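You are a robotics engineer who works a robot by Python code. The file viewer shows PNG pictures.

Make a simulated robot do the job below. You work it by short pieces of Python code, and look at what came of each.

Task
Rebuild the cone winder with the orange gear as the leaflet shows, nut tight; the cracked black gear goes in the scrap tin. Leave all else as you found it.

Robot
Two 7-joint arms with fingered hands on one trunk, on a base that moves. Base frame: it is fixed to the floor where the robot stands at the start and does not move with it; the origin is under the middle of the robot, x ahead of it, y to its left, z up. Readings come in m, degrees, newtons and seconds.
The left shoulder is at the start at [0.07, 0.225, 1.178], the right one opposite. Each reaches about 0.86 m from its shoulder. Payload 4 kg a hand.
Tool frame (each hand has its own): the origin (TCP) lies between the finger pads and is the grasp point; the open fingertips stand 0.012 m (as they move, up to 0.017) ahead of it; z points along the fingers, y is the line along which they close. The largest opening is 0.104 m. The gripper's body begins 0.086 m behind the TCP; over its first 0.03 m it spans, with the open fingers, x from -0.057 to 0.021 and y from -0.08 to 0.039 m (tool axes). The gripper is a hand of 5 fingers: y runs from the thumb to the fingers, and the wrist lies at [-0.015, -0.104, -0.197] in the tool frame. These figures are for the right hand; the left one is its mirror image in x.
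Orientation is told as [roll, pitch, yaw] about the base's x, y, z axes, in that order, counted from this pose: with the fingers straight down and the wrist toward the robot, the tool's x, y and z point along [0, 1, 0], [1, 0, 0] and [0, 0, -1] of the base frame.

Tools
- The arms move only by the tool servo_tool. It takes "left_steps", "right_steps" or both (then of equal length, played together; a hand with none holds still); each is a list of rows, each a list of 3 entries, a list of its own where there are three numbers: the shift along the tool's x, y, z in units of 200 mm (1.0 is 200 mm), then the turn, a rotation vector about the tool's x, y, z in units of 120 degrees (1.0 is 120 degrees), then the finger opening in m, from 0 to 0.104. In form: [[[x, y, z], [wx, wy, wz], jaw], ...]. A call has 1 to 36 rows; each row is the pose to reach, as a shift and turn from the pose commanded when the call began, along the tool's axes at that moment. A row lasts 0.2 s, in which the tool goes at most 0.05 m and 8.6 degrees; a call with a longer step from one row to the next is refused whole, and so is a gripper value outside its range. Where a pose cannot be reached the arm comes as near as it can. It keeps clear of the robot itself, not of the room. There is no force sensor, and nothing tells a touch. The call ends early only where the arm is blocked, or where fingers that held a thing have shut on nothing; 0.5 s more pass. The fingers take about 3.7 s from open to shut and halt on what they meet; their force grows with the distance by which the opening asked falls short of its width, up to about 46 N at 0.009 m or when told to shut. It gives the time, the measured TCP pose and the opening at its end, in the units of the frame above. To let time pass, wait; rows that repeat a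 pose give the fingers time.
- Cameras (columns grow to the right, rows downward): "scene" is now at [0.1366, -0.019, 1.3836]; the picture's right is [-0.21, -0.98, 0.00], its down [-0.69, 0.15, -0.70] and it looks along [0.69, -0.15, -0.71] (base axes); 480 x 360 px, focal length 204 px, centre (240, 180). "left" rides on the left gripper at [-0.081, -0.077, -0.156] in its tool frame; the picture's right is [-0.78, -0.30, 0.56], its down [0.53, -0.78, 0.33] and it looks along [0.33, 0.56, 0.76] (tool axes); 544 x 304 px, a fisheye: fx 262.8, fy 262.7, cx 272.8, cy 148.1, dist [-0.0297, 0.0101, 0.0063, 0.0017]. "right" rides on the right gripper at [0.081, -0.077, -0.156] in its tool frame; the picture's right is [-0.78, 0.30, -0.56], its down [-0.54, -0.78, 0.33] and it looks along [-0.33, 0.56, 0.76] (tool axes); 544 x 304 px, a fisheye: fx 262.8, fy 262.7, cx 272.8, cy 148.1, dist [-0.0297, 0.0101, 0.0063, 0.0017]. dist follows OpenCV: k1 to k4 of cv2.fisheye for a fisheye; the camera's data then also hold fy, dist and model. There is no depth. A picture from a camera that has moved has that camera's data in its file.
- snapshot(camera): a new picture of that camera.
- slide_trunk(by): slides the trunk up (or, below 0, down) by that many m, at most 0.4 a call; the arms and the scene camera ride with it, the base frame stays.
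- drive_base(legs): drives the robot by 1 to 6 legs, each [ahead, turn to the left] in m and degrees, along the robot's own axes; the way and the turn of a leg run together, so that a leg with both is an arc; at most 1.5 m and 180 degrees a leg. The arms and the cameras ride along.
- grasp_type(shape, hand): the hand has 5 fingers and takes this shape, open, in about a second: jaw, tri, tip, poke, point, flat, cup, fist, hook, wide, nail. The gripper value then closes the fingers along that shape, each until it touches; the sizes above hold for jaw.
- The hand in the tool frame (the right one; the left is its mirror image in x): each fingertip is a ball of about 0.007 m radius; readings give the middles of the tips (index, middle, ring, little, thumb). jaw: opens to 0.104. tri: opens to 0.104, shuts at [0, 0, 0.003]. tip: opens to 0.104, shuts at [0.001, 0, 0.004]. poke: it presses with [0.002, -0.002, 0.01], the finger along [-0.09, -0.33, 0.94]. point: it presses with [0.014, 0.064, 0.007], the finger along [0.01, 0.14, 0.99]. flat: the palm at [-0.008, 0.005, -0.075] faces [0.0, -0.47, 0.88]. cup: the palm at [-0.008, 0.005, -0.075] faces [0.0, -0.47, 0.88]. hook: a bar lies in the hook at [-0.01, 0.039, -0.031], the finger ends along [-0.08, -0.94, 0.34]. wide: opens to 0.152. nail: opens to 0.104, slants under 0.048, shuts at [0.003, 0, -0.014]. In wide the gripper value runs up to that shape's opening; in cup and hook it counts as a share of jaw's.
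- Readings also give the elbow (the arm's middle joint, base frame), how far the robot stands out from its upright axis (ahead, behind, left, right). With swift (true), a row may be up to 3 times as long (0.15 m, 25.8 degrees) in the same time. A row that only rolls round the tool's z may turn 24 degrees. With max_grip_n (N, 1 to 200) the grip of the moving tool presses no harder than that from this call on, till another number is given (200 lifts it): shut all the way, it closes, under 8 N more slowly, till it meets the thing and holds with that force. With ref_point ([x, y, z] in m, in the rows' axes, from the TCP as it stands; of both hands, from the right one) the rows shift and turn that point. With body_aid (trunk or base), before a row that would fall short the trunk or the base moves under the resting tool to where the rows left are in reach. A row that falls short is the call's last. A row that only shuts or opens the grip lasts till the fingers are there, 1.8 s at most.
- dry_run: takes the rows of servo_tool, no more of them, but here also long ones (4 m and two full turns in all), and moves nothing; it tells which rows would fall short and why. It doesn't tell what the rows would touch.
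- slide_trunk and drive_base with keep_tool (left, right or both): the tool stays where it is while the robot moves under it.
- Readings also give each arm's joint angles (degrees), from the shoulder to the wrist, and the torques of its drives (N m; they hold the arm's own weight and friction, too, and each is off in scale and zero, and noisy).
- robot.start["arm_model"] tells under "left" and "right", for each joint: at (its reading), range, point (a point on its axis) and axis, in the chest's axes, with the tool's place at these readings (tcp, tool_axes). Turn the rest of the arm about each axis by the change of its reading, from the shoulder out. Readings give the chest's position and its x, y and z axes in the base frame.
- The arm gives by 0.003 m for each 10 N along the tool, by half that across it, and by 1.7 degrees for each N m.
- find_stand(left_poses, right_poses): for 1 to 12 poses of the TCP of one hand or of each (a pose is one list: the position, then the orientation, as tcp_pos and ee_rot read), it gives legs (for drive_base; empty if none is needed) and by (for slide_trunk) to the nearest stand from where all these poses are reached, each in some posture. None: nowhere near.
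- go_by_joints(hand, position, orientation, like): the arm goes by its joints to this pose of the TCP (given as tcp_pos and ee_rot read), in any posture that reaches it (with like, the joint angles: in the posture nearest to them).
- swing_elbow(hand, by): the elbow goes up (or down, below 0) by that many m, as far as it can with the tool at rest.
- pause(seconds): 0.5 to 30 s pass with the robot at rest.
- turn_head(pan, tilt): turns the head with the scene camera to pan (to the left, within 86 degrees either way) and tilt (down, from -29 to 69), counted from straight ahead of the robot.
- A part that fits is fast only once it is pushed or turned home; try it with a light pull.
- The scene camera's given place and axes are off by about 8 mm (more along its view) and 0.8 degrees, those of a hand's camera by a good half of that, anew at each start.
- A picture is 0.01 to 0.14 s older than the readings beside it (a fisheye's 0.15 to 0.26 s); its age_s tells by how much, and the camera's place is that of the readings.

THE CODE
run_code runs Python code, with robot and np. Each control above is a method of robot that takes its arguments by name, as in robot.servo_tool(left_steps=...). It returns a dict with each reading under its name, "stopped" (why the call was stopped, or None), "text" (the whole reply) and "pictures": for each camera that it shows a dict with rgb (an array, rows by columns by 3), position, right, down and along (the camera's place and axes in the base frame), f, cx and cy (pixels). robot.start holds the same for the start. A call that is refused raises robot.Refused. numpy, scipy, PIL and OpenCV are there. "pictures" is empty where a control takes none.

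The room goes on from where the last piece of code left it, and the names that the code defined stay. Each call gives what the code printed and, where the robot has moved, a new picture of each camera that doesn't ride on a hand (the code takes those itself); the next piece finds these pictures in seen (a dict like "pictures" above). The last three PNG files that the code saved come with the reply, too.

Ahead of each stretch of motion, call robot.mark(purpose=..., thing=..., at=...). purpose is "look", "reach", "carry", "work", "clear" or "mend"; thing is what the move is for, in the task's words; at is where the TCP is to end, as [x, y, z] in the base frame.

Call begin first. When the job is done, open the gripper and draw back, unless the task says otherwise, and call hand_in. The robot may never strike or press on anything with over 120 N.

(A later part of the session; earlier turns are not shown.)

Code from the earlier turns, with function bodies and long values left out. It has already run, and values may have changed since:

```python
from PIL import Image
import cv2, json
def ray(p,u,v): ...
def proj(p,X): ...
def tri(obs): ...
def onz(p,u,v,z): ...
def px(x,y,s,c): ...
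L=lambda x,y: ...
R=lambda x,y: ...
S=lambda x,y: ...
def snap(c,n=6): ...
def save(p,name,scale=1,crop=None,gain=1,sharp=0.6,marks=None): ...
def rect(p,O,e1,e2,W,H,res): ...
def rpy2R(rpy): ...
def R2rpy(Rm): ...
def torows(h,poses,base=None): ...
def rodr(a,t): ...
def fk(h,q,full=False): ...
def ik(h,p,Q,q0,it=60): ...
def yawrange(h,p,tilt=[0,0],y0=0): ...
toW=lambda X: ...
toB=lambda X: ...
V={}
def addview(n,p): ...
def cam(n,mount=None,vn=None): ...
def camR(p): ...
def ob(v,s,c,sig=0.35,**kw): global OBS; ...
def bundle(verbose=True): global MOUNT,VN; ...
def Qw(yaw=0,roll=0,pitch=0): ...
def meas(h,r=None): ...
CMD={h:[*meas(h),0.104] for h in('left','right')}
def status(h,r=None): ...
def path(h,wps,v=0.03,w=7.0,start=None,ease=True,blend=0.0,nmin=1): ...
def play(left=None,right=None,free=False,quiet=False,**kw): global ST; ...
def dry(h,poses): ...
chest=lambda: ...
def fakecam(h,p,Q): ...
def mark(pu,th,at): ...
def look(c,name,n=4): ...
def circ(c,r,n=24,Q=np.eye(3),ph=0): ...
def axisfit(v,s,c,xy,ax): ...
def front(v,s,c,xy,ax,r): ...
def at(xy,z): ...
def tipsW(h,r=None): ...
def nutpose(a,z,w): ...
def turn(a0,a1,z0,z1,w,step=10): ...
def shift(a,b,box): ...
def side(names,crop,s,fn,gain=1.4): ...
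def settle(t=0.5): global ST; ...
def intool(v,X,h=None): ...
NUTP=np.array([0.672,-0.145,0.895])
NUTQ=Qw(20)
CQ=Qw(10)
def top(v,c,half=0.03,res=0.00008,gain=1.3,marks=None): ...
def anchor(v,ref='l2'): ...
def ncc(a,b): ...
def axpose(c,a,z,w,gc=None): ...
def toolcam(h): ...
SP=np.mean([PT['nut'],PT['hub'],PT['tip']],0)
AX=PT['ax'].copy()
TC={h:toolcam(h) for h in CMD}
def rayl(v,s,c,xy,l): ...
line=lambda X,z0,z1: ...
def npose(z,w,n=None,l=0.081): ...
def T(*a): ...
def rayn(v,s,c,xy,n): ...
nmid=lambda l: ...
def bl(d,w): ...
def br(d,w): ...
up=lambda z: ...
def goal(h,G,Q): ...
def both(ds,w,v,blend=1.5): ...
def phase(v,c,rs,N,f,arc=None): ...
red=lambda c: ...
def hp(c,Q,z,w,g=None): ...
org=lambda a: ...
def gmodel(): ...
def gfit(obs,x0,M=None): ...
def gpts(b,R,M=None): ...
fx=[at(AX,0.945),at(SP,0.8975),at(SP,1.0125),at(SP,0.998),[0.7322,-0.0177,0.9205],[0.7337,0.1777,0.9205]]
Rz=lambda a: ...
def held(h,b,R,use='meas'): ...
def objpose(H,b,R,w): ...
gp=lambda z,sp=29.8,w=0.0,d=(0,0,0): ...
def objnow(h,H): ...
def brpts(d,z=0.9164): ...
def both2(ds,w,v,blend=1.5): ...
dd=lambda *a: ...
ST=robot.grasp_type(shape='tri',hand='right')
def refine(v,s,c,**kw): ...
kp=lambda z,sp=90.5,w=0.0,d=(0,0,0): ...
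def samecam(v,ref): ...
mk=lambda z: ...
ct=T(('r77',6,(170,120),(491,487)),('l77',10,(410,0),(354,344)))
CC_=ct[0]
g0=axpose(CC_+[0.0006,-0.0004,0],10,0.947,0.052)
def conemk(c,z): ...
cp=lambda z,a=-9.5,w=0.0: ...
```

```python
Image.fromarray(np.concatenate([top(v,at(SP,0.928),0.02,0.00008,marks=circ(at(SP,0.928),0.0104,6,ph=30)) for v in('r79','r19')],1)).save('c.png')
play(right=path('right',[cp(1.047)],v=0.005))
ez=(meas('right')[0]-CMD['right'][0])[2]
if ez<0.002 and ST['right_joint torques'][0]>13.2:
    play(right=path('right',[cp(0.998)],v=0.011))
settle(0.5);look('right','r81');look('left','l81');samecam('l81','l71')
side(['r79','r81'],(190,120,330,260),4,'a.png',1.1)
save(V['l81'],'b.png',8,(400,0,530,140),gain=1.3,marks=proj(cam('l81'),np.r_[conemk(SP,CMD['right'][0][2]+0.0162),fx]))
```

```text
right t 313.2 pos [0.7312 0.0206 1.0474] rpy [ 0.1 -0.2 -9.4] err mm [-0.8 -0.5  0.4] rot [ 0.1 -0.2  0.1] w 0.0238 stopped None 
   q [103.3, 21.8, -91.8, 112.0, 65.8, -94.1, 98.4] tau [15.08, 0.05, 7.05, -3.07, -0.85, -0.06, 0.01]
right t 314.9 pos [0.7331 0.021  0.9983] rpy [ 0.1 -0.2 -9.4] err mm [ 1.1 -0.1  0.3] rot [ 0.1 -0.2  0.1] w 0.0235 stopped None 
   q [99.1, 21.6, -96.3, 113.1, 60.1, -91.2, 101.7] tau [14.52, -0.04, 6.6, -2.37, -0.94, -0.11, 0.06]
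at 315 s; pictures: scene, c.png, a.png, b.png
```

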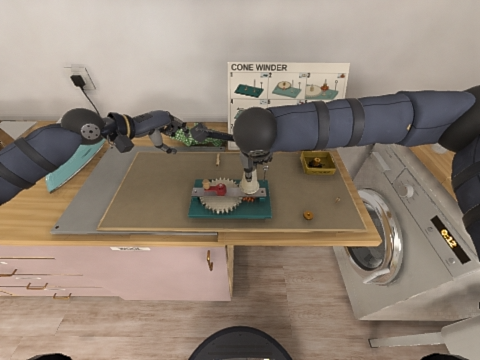

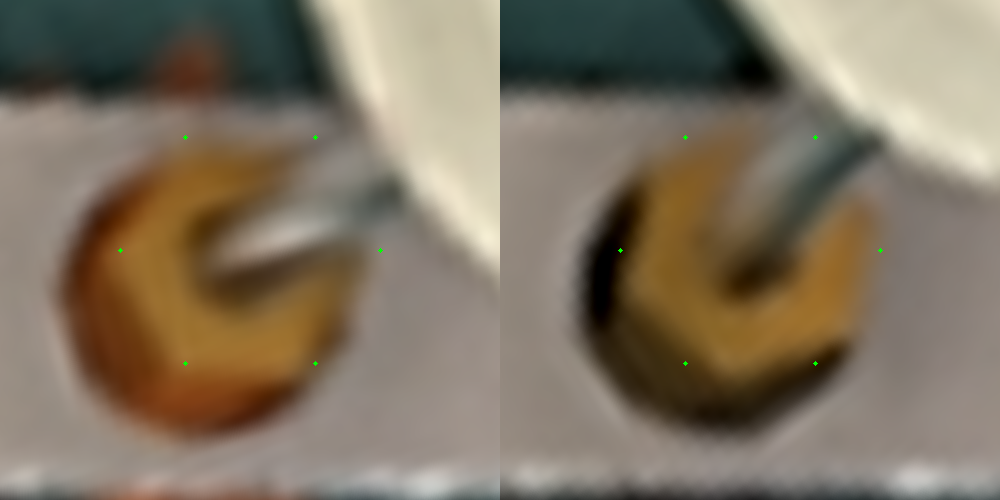

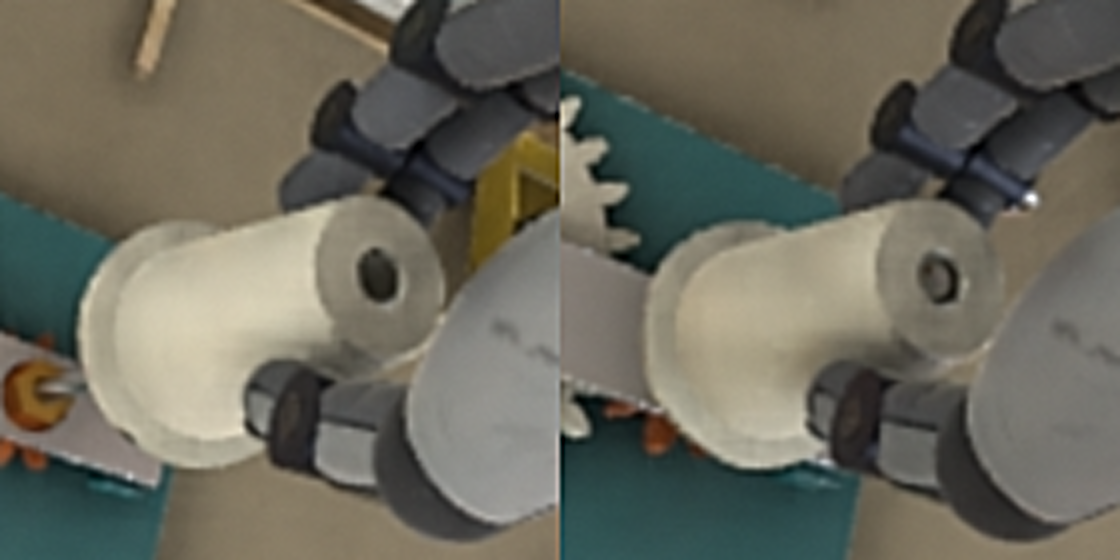

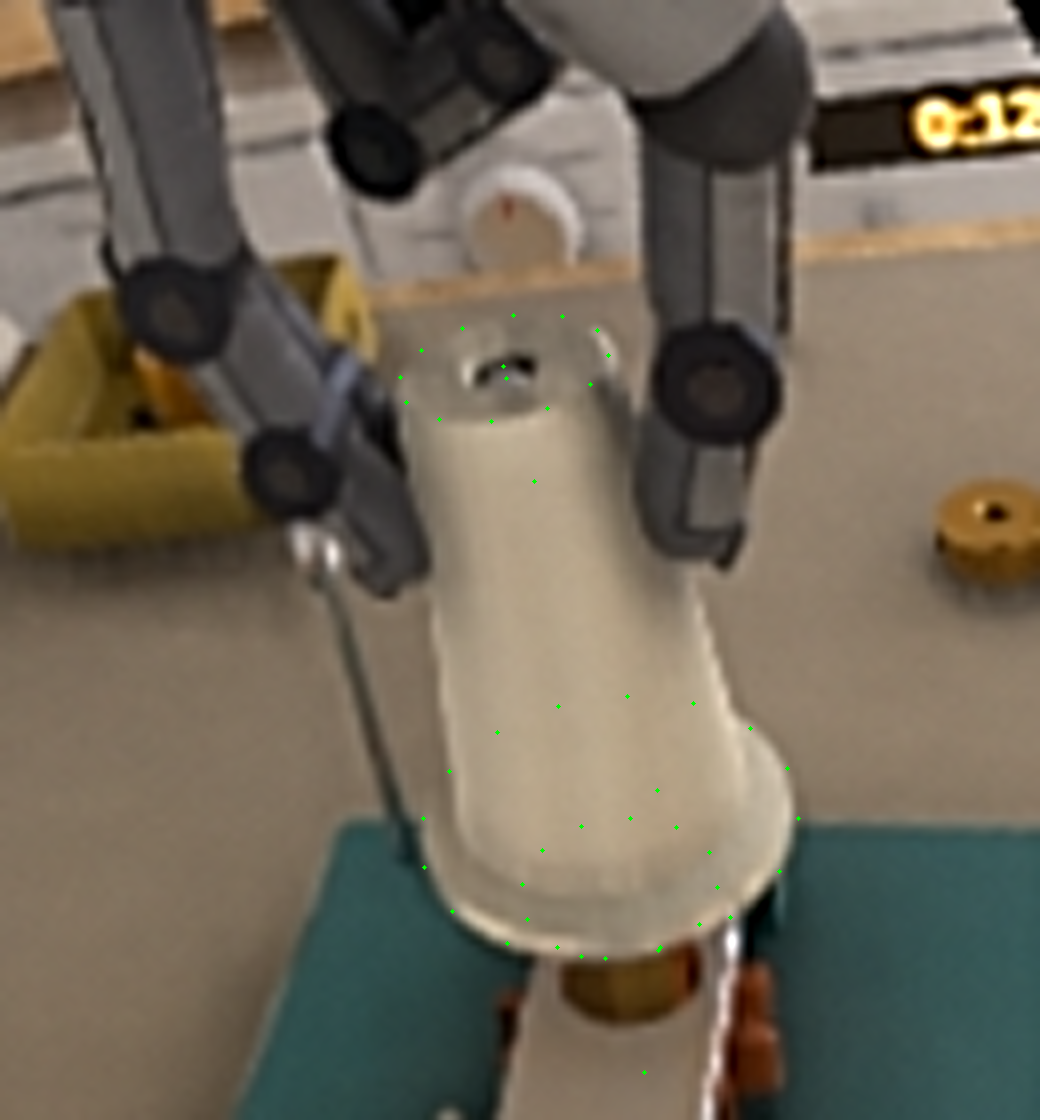

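```python
cp=lambda z,a=-9.0,w=0.0:axpose(SP+[0.0003,-0.0003,0],a,z,w)
play(right=path('right',[cp(0.9885)],v=0.0032))
settle(0.5);look('right','r82');look('left','l82');samecam('l82','l71');print(ST['right_fingertips'])
side(['r17','r82'],(190,120,330,260),4,'a.png',1.1)
side(['l17','l82'],(430,20,520,140),7,'b.png',1.3)
```

```text
right t 316.5 pos [0.7316 0.022  0.9938] rpy [ 0.2 -0.5 -8.9] err mm [-0.1  0.8  5.3] rot [ 0.1 -0.5  0.1] w 0.0234 stopped None 
   q [98.5, 21.8, -96.7, 113.4, 58.9, -90.7, 101.8] tau [10.97, 0.39, 4.35, -1.88, 0.08, -0.09, -0.1]
[[0.0088, 0.0188, 0.0037], [-0.0081, 0.0193, 0.003], [-0.0248, -0.0037, -0.0652], [-0.0362, -0.0053, -0.0713], [0.0, -0.0201, 0.0031]]
at 317 s; pictures: scene, a.png, b.png
```

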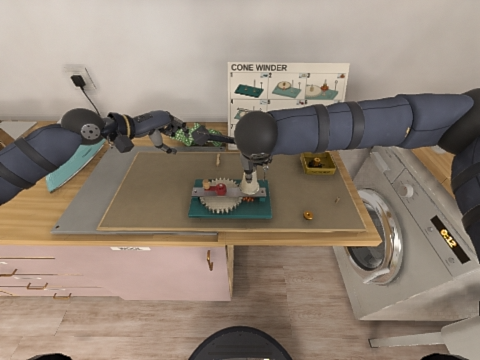

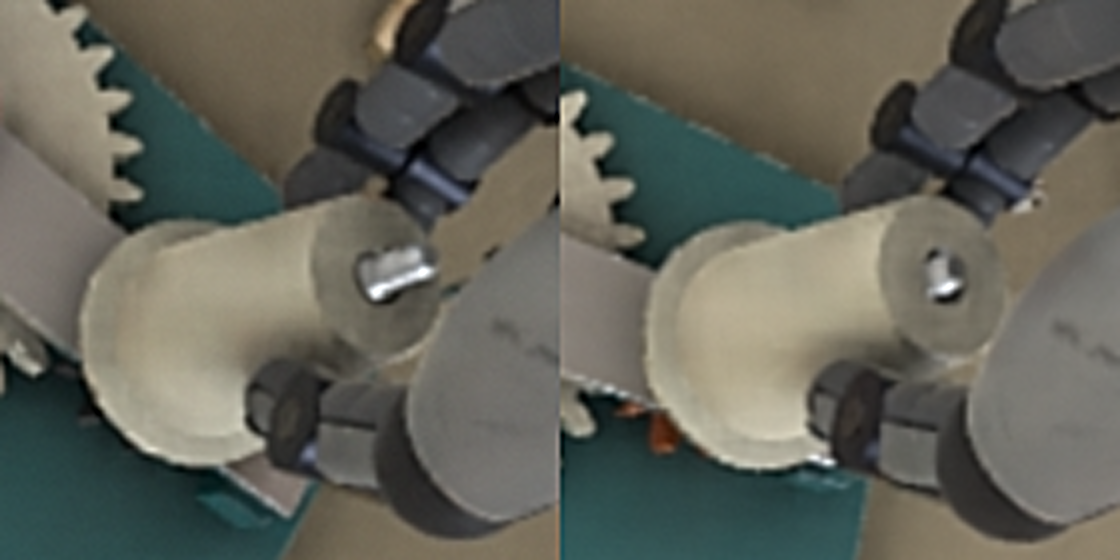

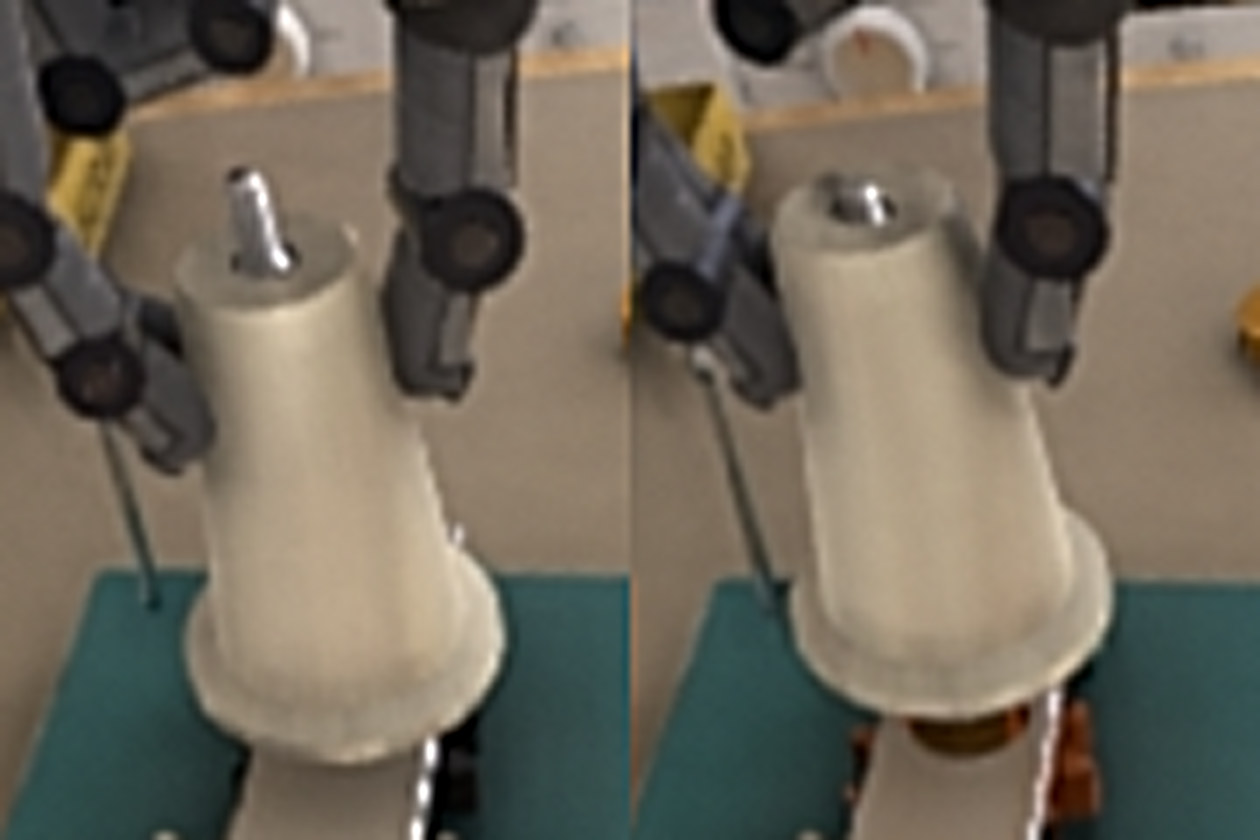

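```python
def tooltop(v,z,half=0.036,res=0.00012):
    c=dict(TC['right']);c['rgb']=V[v]['rgb']
    a=rect(c,np.array([half,half,z]),np.array([-1.,0,0]),np.array([0,-1.,0]),2*half-1e-9,2*half-1e-9,res);return a
ims=[tooltop(v,0.0535) for v in('r17','r19','r21','r78','r80','r82')]
im=np.concatenate([np.concatenate(ims[:3],1),np.concatenate(ims[3:],1)],0)
im=im+1.5*(im-cv2.GaussianBlur(im,(0,0),12))
Image.fromarray(np.clip(im*1.15,0,255).astype(np.uint8)).resize((1350,900)).save('a.png')
```

```text
at 317 s; pictures: a.png
```

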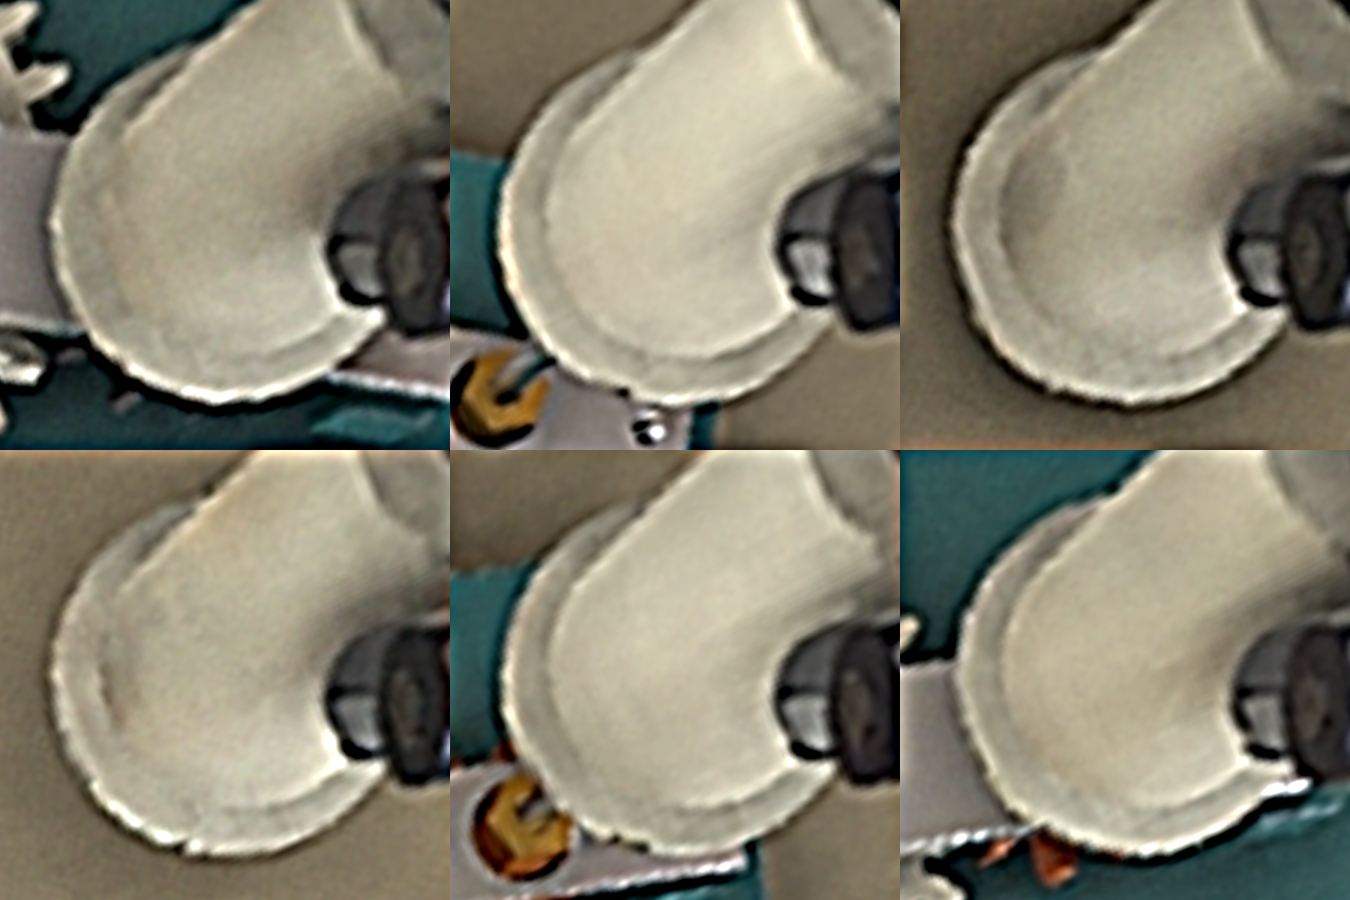

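```python
def outline(v,z=0.0535):
    c=dict(TC['right']);g=V[v]['rgb'].astype(np.float32)[...,0];t=np.radians(np.arange(-115,70,1.0));rs=np.arange(0.026,0.033,0.00005);out=[]
    for a in t:
        uv=proj(c,np.c_[rs*np.cos(a),rs*np.sin(a),0*rs+z]).astype(np.float32)
        p=cv2.remap(g,uv[None,:,0],uv[None,:,1],cv2.INTER_CUBIC)[0];d=-np.gradient(cv2.GaussianBlur(p[None],(0,0),4)[0]);d=np.clip(d-0.5*d.max(),0,None);out.append((d*rs).sum()/d.sum())
    r=np.array(out);A=np.c_[np.ones_like(t),np.cos(t),np.sin(t),np.cos(2*t),np.sin(2*t),np.cos(3*t),np.sin(3*t)];r=r-A@np.linalg.lstsq(A,r,rcond=None)[0];return t,np.clip(r,-4e-4,4e-4)
for v in('r17','r18','r19','r20','r21','r78','r79','r80','r81','r82'):
    t,r=outline(v);print(v,[(N,round(abs(s)*2e3,2),round(float(np.degrees(np.angle(s))/N%(360/N)),1)) for N in(12,16,18,20,24,28,32) for s in[(r*np.exp(1j*N*t)).mean().item()]])
```

```text
r17 [(12, 0.03, 28.1), (16, 0.11, 5.9), (18, 0.03, 4.4), (20, 0.04, 2.0), (24, 0.04, 1.1), (28, 0.06, 3.6), (32, 0.03, 1.1)]
r18 [(12, 0.04, 11.6), (16, 0.06, 14.1), (18, 0.04, 17.0), (20, 0.08, 4.4), (24, 0.04, 0.8), (28, 0.04, 10.2), (32, 0.03, 4.0)]
r19 [(12, 0.13, 7.7), (16, 0.06, 8.7), (18, 0.02, 11.0), (20, 0.07, 12.9), (24, 0.05, 10.3), (28, 0.02, 4.6), (32, 0.04, 0.3)]
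r20 [(12, 0.07, 24.8), (16, 0.08, 18.7), (18, 0.02, 1.2), (20, 0.05, 3.6), (24, 0.03, 13.5), (28, 0.05, 10.8), (32, 0.07, 1.4)]
r21 [(12, 0.11, 26.0), (16, 0.01, 11.8), (18, 0.0, 18.9), (20, 0.06, 4.6), (24, 0.08, 13.2), (28, 0.02, 8.7), (32, 0.05, 0.9)]
r78 [(12, 0.06, 11.6), (16, 0.04, 3.0), (18, 0.09, 15.8), (20, 0.09, 5.3), (24, 0.03, 13.4), (28, 0.08, 9.4), (32, 0.03, 11.2)]
r79 [(12, 0.08, 25.9), (16, 0.02, 14.3), (18, 0.08, 14.6), (20, 0.09, 5.2), (24, 0.01, 7.1), (28, 0.02, 0.5), (32, 0.03, 0.7)]
r80 [(12, 0.07, 4.0), (16, 0.05, 1.9), (18, 0.11, 14.8), (20, 0.04, 7.8), (24, 0.04, 1.9), (28, 0.04, 12.2), (32, 0.01, 3.7)]
r81 [(12, 0.05, 23.2), (16, 0.07, 11.7), (18, 0.07, 18.6), (20, 0.02, 16.4), (24, 0.07, 1.1), (28, 0.07, 8.6), (32, 0.02, 0.1)]
r82 [(12, 0.02, 14.6), (16, 0.02, 13.3), (18, 0.09, 0.3), (20, 0.03, 1.0), (24, 0.06, 2.2), (28, 0.04, 9.2), (32, 0.04, 8.0)]
at 317 s; pictures: none, as the robot has not moved
```

```python
cp=lambda z,a=-9.0,w=0.0:axpose(SP+[-0.0001,-0.0005,0],a,z,w)
mark('work','cone',cp(0.985)[0])
play(right=[cp(0.992,-9)]+[cp(0.992,a) for a in(-7,-5,-3,-1,1,3)])
settle(0.5);look('right','r83');look('left','l83');samecam('l83','l71');print(ST['right_fingertips'])
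side(['r82','r83'],(190,120,330,260),4,'a.png',1.1)
side(['l82','l83'],(430,20,520,140),7,'b.png',1.3)
```

```text
right t 318.6 pos [0.7314 0.0217 0.9942] rpy [ 0.3 -0.5  2.7] err mm [0.1 1.1 2.2] rot [ 0.3 -0.5 -0.3] w 0.0234 stopped None 
   q [98.1, 25.8, -96.3, 115.6, 57.7, -83.2, 90.7] tau [12.21, 0.09, 5.64, -1.35, -0.22, 0.13, -0.04]
[[0.0088, 0.0188, 0.0037], [-0.0088, 0.019, 0.0037], [-0.0248, -0.0037, -0.0652], [-0.0362, -0.0053, -0.0713], [0.0011, -0.0211, 0.003]]
at 319 s; pictures: scene, a.png, b.png
```

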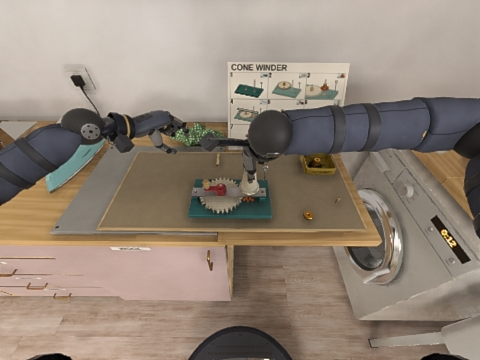

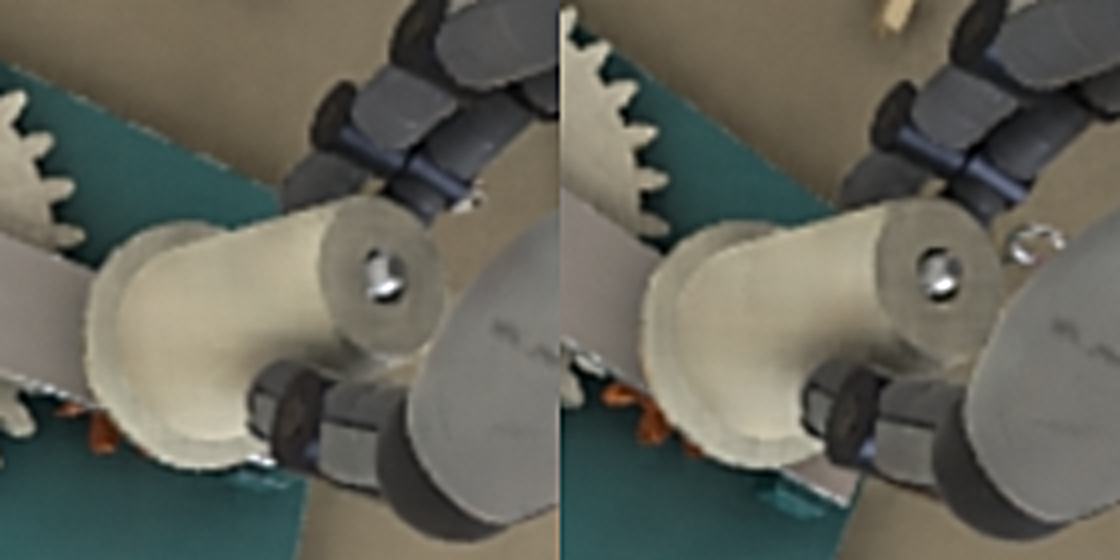

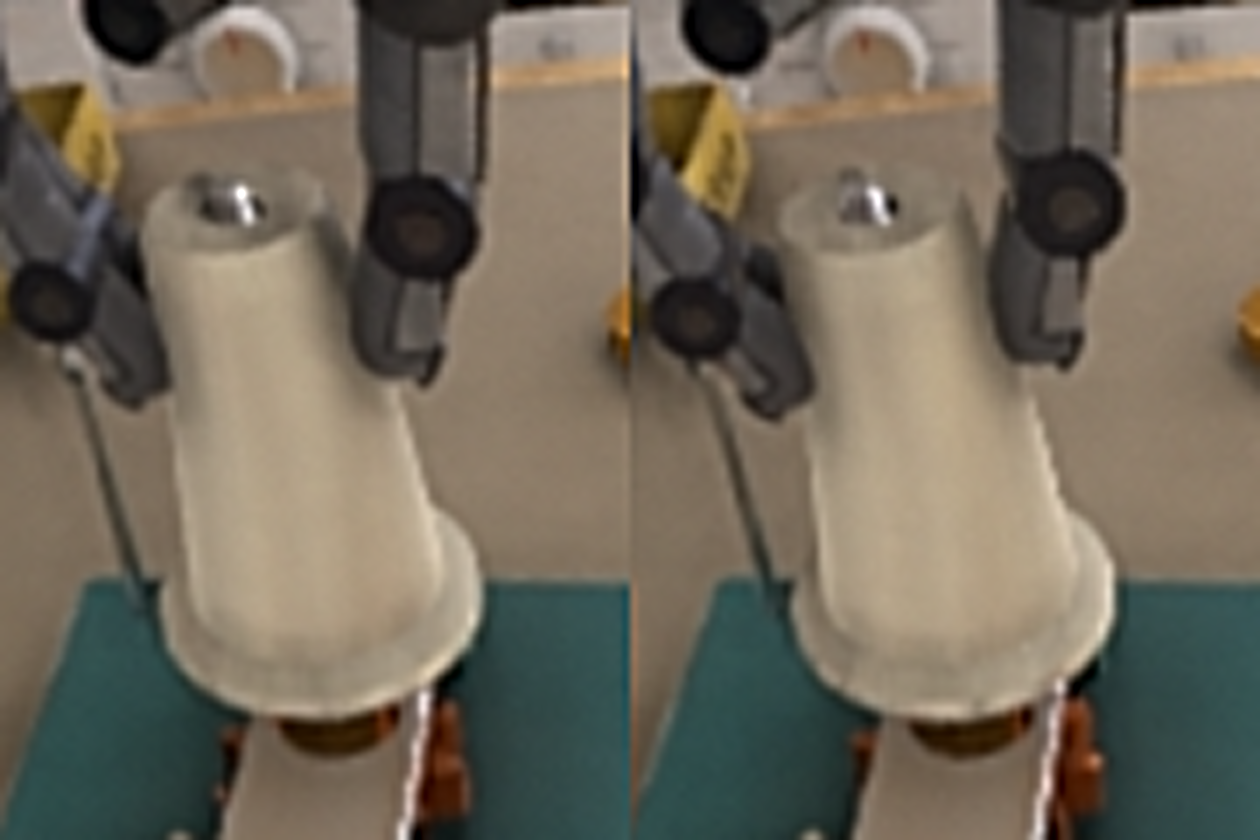

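```python
for v in('l81','l82','l83'): print(v,phase(v,at(AX,0.9095),[0.059,0.061],30,red,(120,240)))
Image.fromarray(np.concatenate([np.concatenate([top(v,at(SP,0.9095)-[0.012,0,0],0.024,0.00012,marks=circ(at(SP,0.9095),0.0235,10,ph=30)) for v in vs],1) for vs in(('r81','r82','r83'),('l81','l82','l83'))],0)).save('c.png')
Image.fromarray(np.concatenate([np.concatenate([top(v,at(SP,0.928),0.02,0.0001,marks=circ(at(SP,0.928),0.0104,6,ph=50)) for v in vs],1) for vs in(('r19','l19','l20'),('r22','r23','l22'))],0)).save('b.png')
for v in('l17','l18','l19','l20'): print(v,phase(v,at(AX,0.9095),[0.059,0.061],30,red,(120,240)))
Image.fromarray(np.concatenate([np.concatenate([top(v,at(SP,0.9095)-[0.012,0,0],0.024,0.00012,gain=3,marks=circ(at(SP,0.9095),0.0235,10,ph=50)) for v in vs],1) for vs in(('r16','r17','r19'),('l17','l18','l19'))],0)).save('a.png')
```

```text
l81 (6.0, 24.0)
l82 (5.8, 22.8)
l83 (5.9, 23.6)
l17 (0.1, 23.7)
l18 (11.5, 23.9)
l19 (10.0, 24.1)
l20 (11.4, 23.1)
at 319 s; pictures: c.png, b.png, a.png
```

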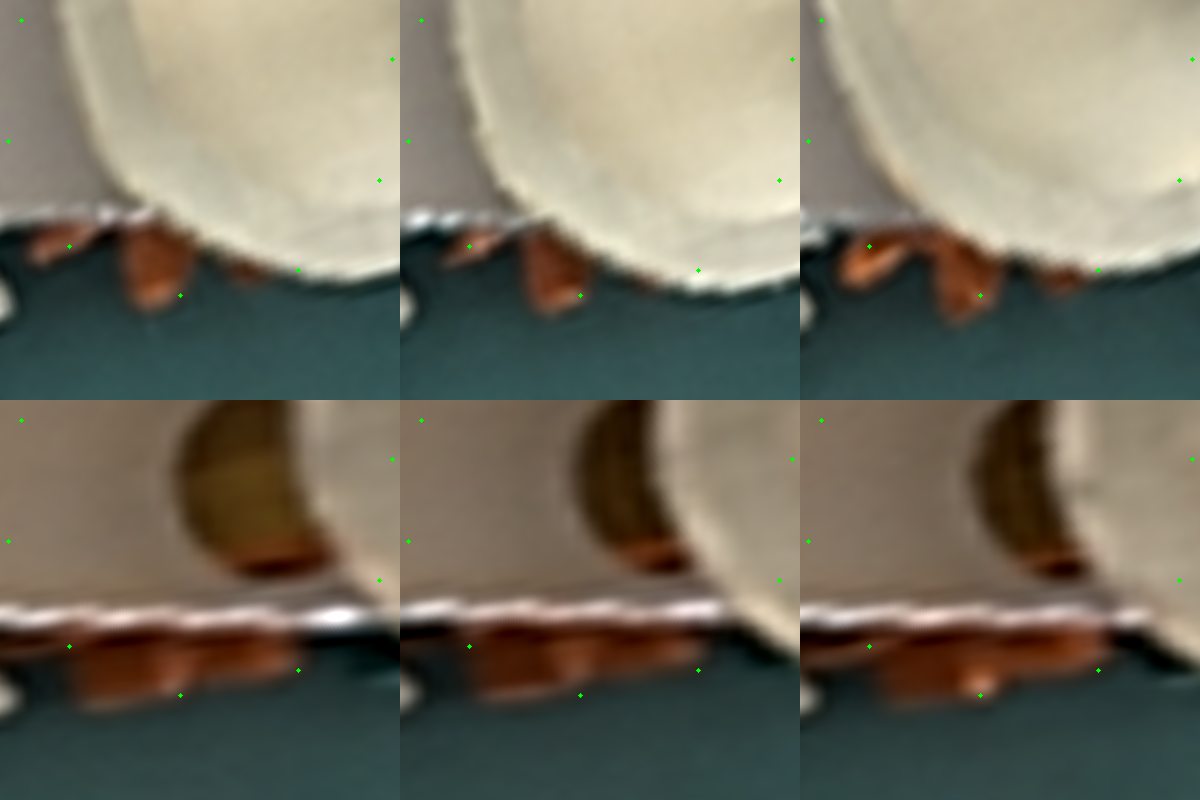

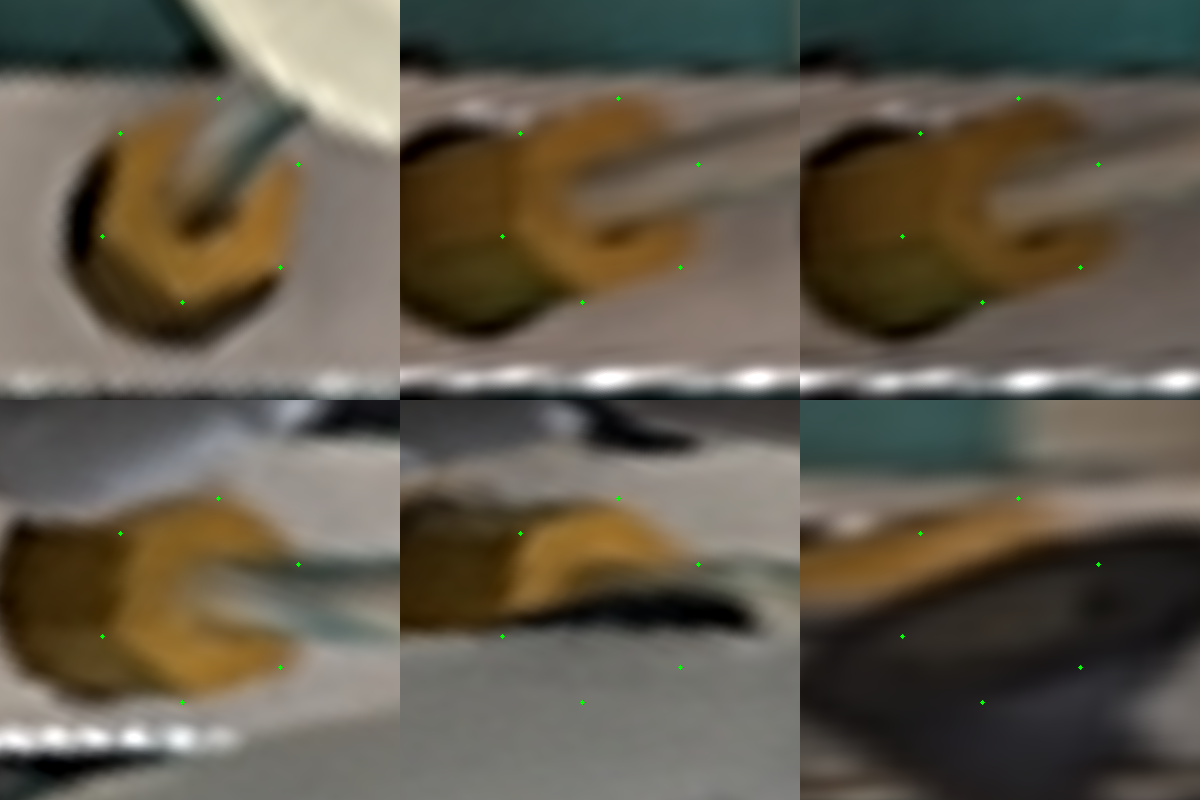

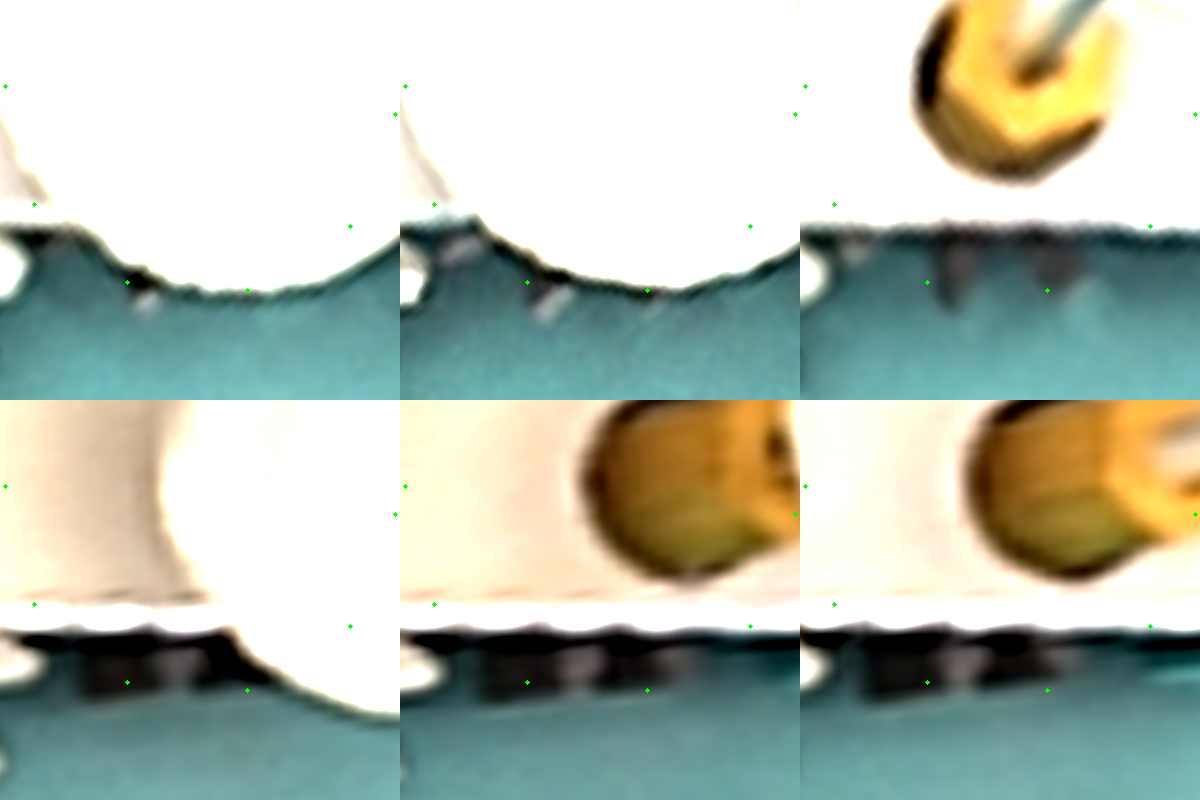

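```python
play(right=[cp(0.992,a) for a in(1,-3,-7,-11,-14,-16.5,-19,-21.5,-24,-26)])
settle(0.5);look('right','r84');look('left','l84');samecam('l84','l71');print(ST['right_fingertips'])
side(['r83','r84'],(190,120,330,260),4,'a.png',1.1)
side(['l83','l84'],(430,20,520,140),7,'b.png',1.3)
print(phase('l84',at(AX,0.9095),[0.059,0.061],30,red,(120,240)))
```

```text
right t 321.4 pos [0.7328 0.0211 0.9924] rpy [  0.4  -0.3 -26. ] err mm [ 1.4 -0.1  0.4] rot [ 0.2 -0.4  0. ] w 0.0236 stopped None 
   q [97.7, 16.4, -95.8, 108.7, 62.5, -101.2, 116.1] tau [14.84, 0.07, 7.02, -2.56, -0.63, -0.29, 0.04]
[[0.0088, 0.0188, 0.0037], [-0.0076, 0.0183, 0.0029], [-0.0248, -0.0037, -0.0652], [-0.0362, -0.0053, -0.0713], [0.0006, -0.0202, 0.0026]]
(5.9, 23.1)
at 322 s; pictures: scene, a.png, b.png
```

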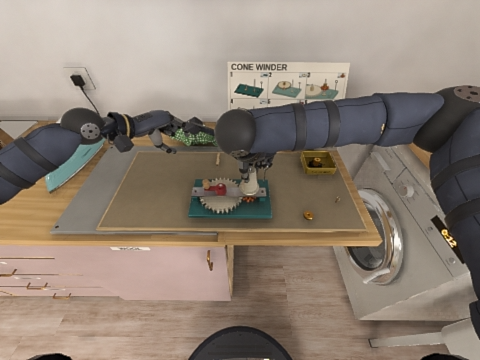

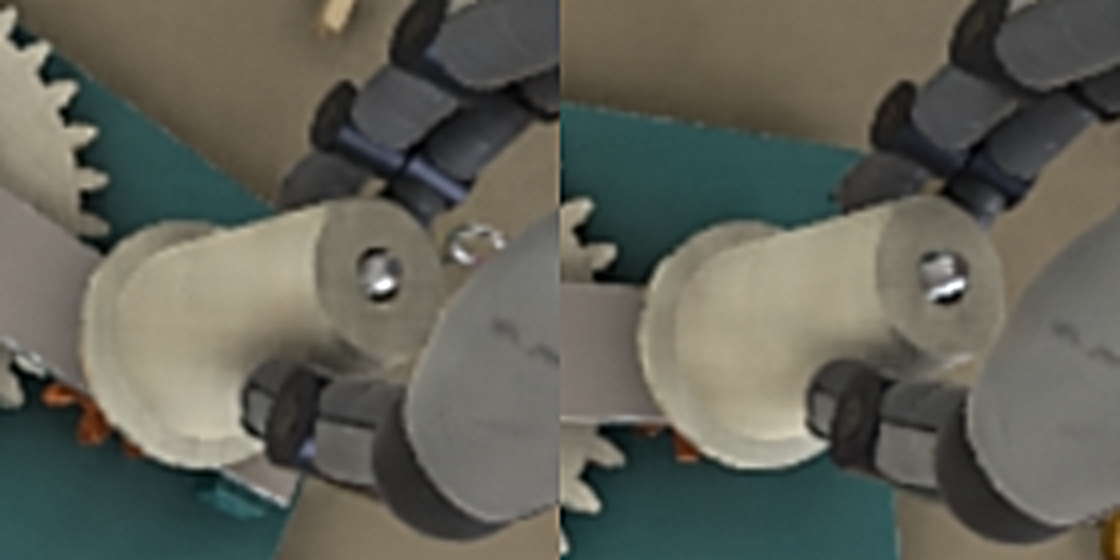

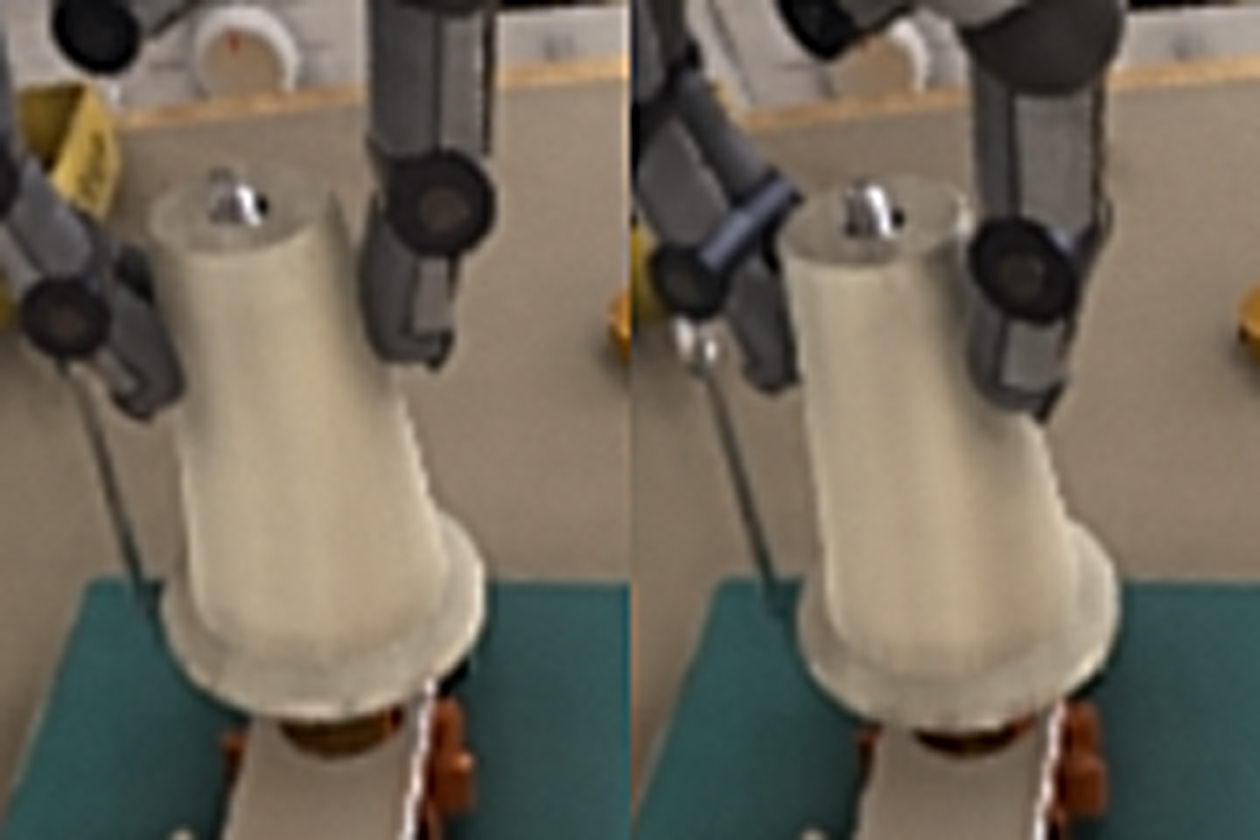

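```python
play(right=path('right',[cp(0.9835,-24)],v=0.003))
settle(0.5);look('right','r85');look('left','l85');samecam('l85','l71');print(ST['right_fingertips'])
side(['r17','r85'],(190,120,330,260),4,'a.png',1.1)
side(['l17','l85'],(430,20,520,140),7,'b.png',1.3)
```

```text
right t 323.0 pos [0.73   0.0219 0.9842] rpy [  0.1  -0.1 -23.9] err mm [-1.4  0.7  0.7] rot [ 0.1 -0.1  0.1] w 0.0236 stopped None 
   q [97.7, 16.7, -97.4, 109.1, 61.9, -99.0, 115.0] tau [14.48, 0.34, 6.86, -2.56, -0.5, -0.07, 0.02]
[[0.0088, 0.0188, 0.0037], [-0.0076, 0.0183, 0.0029], [-0.0248, -0.0037, -0.0652], [-0.0362, -0.0053, -0.0713], [0.0006, -0.0202, 0.0026]]
at 323 s; pictures: scene, a.png, b.png
```

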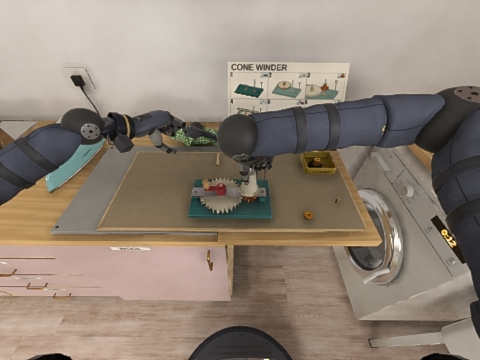

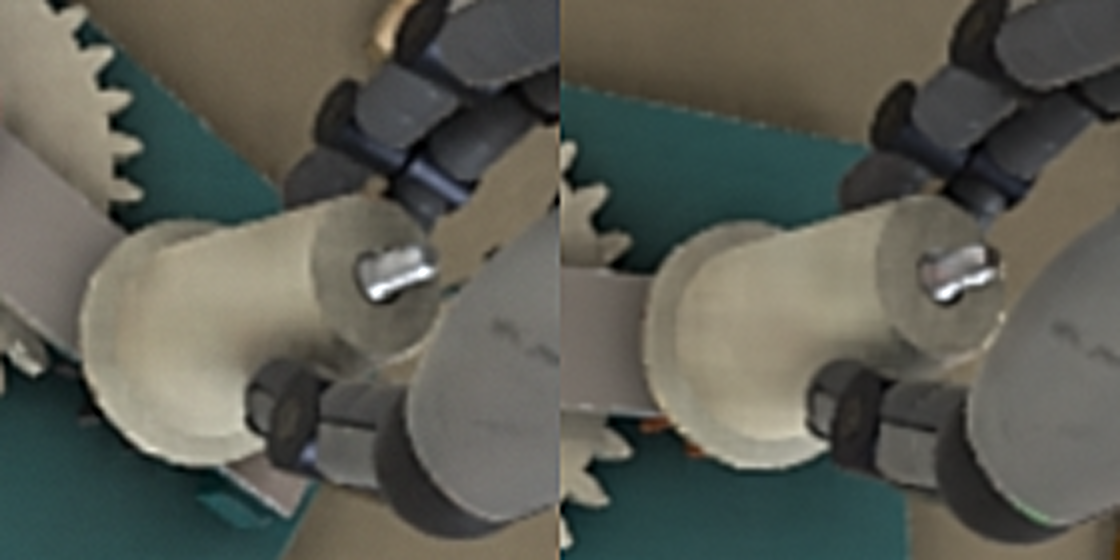

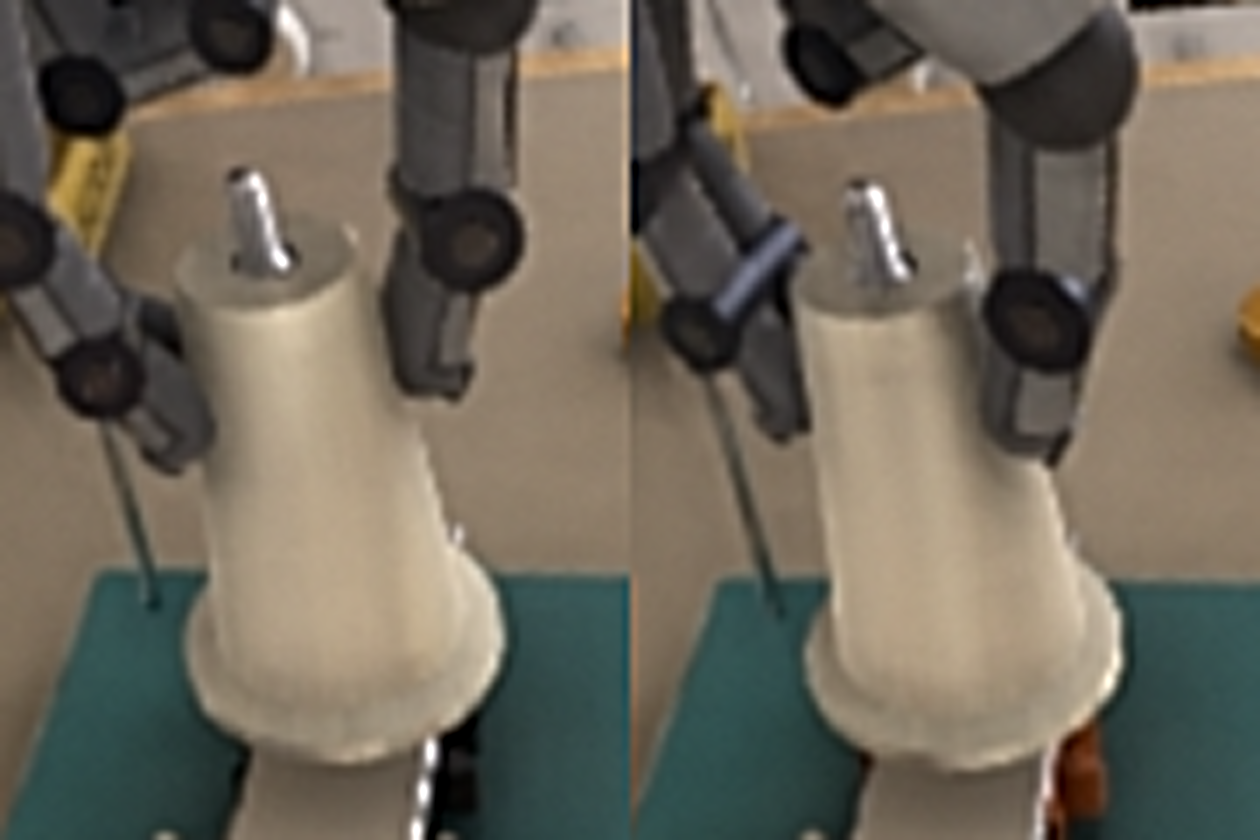

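```python
play(right=[cp(0.9825,-24),cp(0.9815,-24)])
mark('clear','cone',cp(1.04,-15)[0])
play(right=[cp(0.9835,-24,0.031),cp(0.984,-24,0.038),cp(0.985,-24,0.045)],quiet=True);print(ST['right_width'])
mark('reach','nut',at(NUTP,0.894))
play(right=path('right',[cp(1.01,-22,0.048),cp(1.042,-15,0.048),((0.70,-0.07,1.035),Qw(5),0.046),(at(NUTP,0.975),NUTQ,0.044),(at(NUTP,0.925),NUTQ,0.044)],v=[0.014,0.02,0.03,0.03,0.018],blend=1.0))
settle(0.5);look('right','r86');look('left','l86');samecam('l86','l71')
side(['r4','r13','r14','r15'],(230,130,330,250),3,'a.png',1.2)
save(V['r86'],'b.png',6,(190,130,340,270),gain=1.2,marks=proj(cam('r86'),[at(NUTP,0.891)]))
save(V['l86'],'c.png',5,(400,0,544,220),gain=1.3,marks=proj(cam('l86'),[at(NUTP,0.891)]))
```

```text
right t 324.1 pos [0.73   0.022  0.9839] rpy [  0.3  -0.2 -24. ] err mm [-1.4  0.8  2.4] rot [ 0.2 -0.3  0. ] w 0.024 stopped None 
   q [97.6, 16.7, -97.4, 109.1, 61.7, -99.0, 115.1] tau [13.04, -0.08, 5.6, -2.52, -0.21, 0.0, -0.03]
0.0443
right t 329.0 pos [ 0.6717 -0.1444  0.9252] rpy [-0.1 -0.1 20. ] err mm [-0.3  0.6  0.2] rot [-0.1 -0.1 -0. ] w 0.0445 stopped None 
   q [88.7, 65.7, -101.1, 134.5, 48.9, -59.9, 60.5] tau [9.54, -0.29, 6.29, -0.85, -0.69, 0.52, 0.05]
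at 329 s; pictures: scene, a.png, b.png, c.png
```

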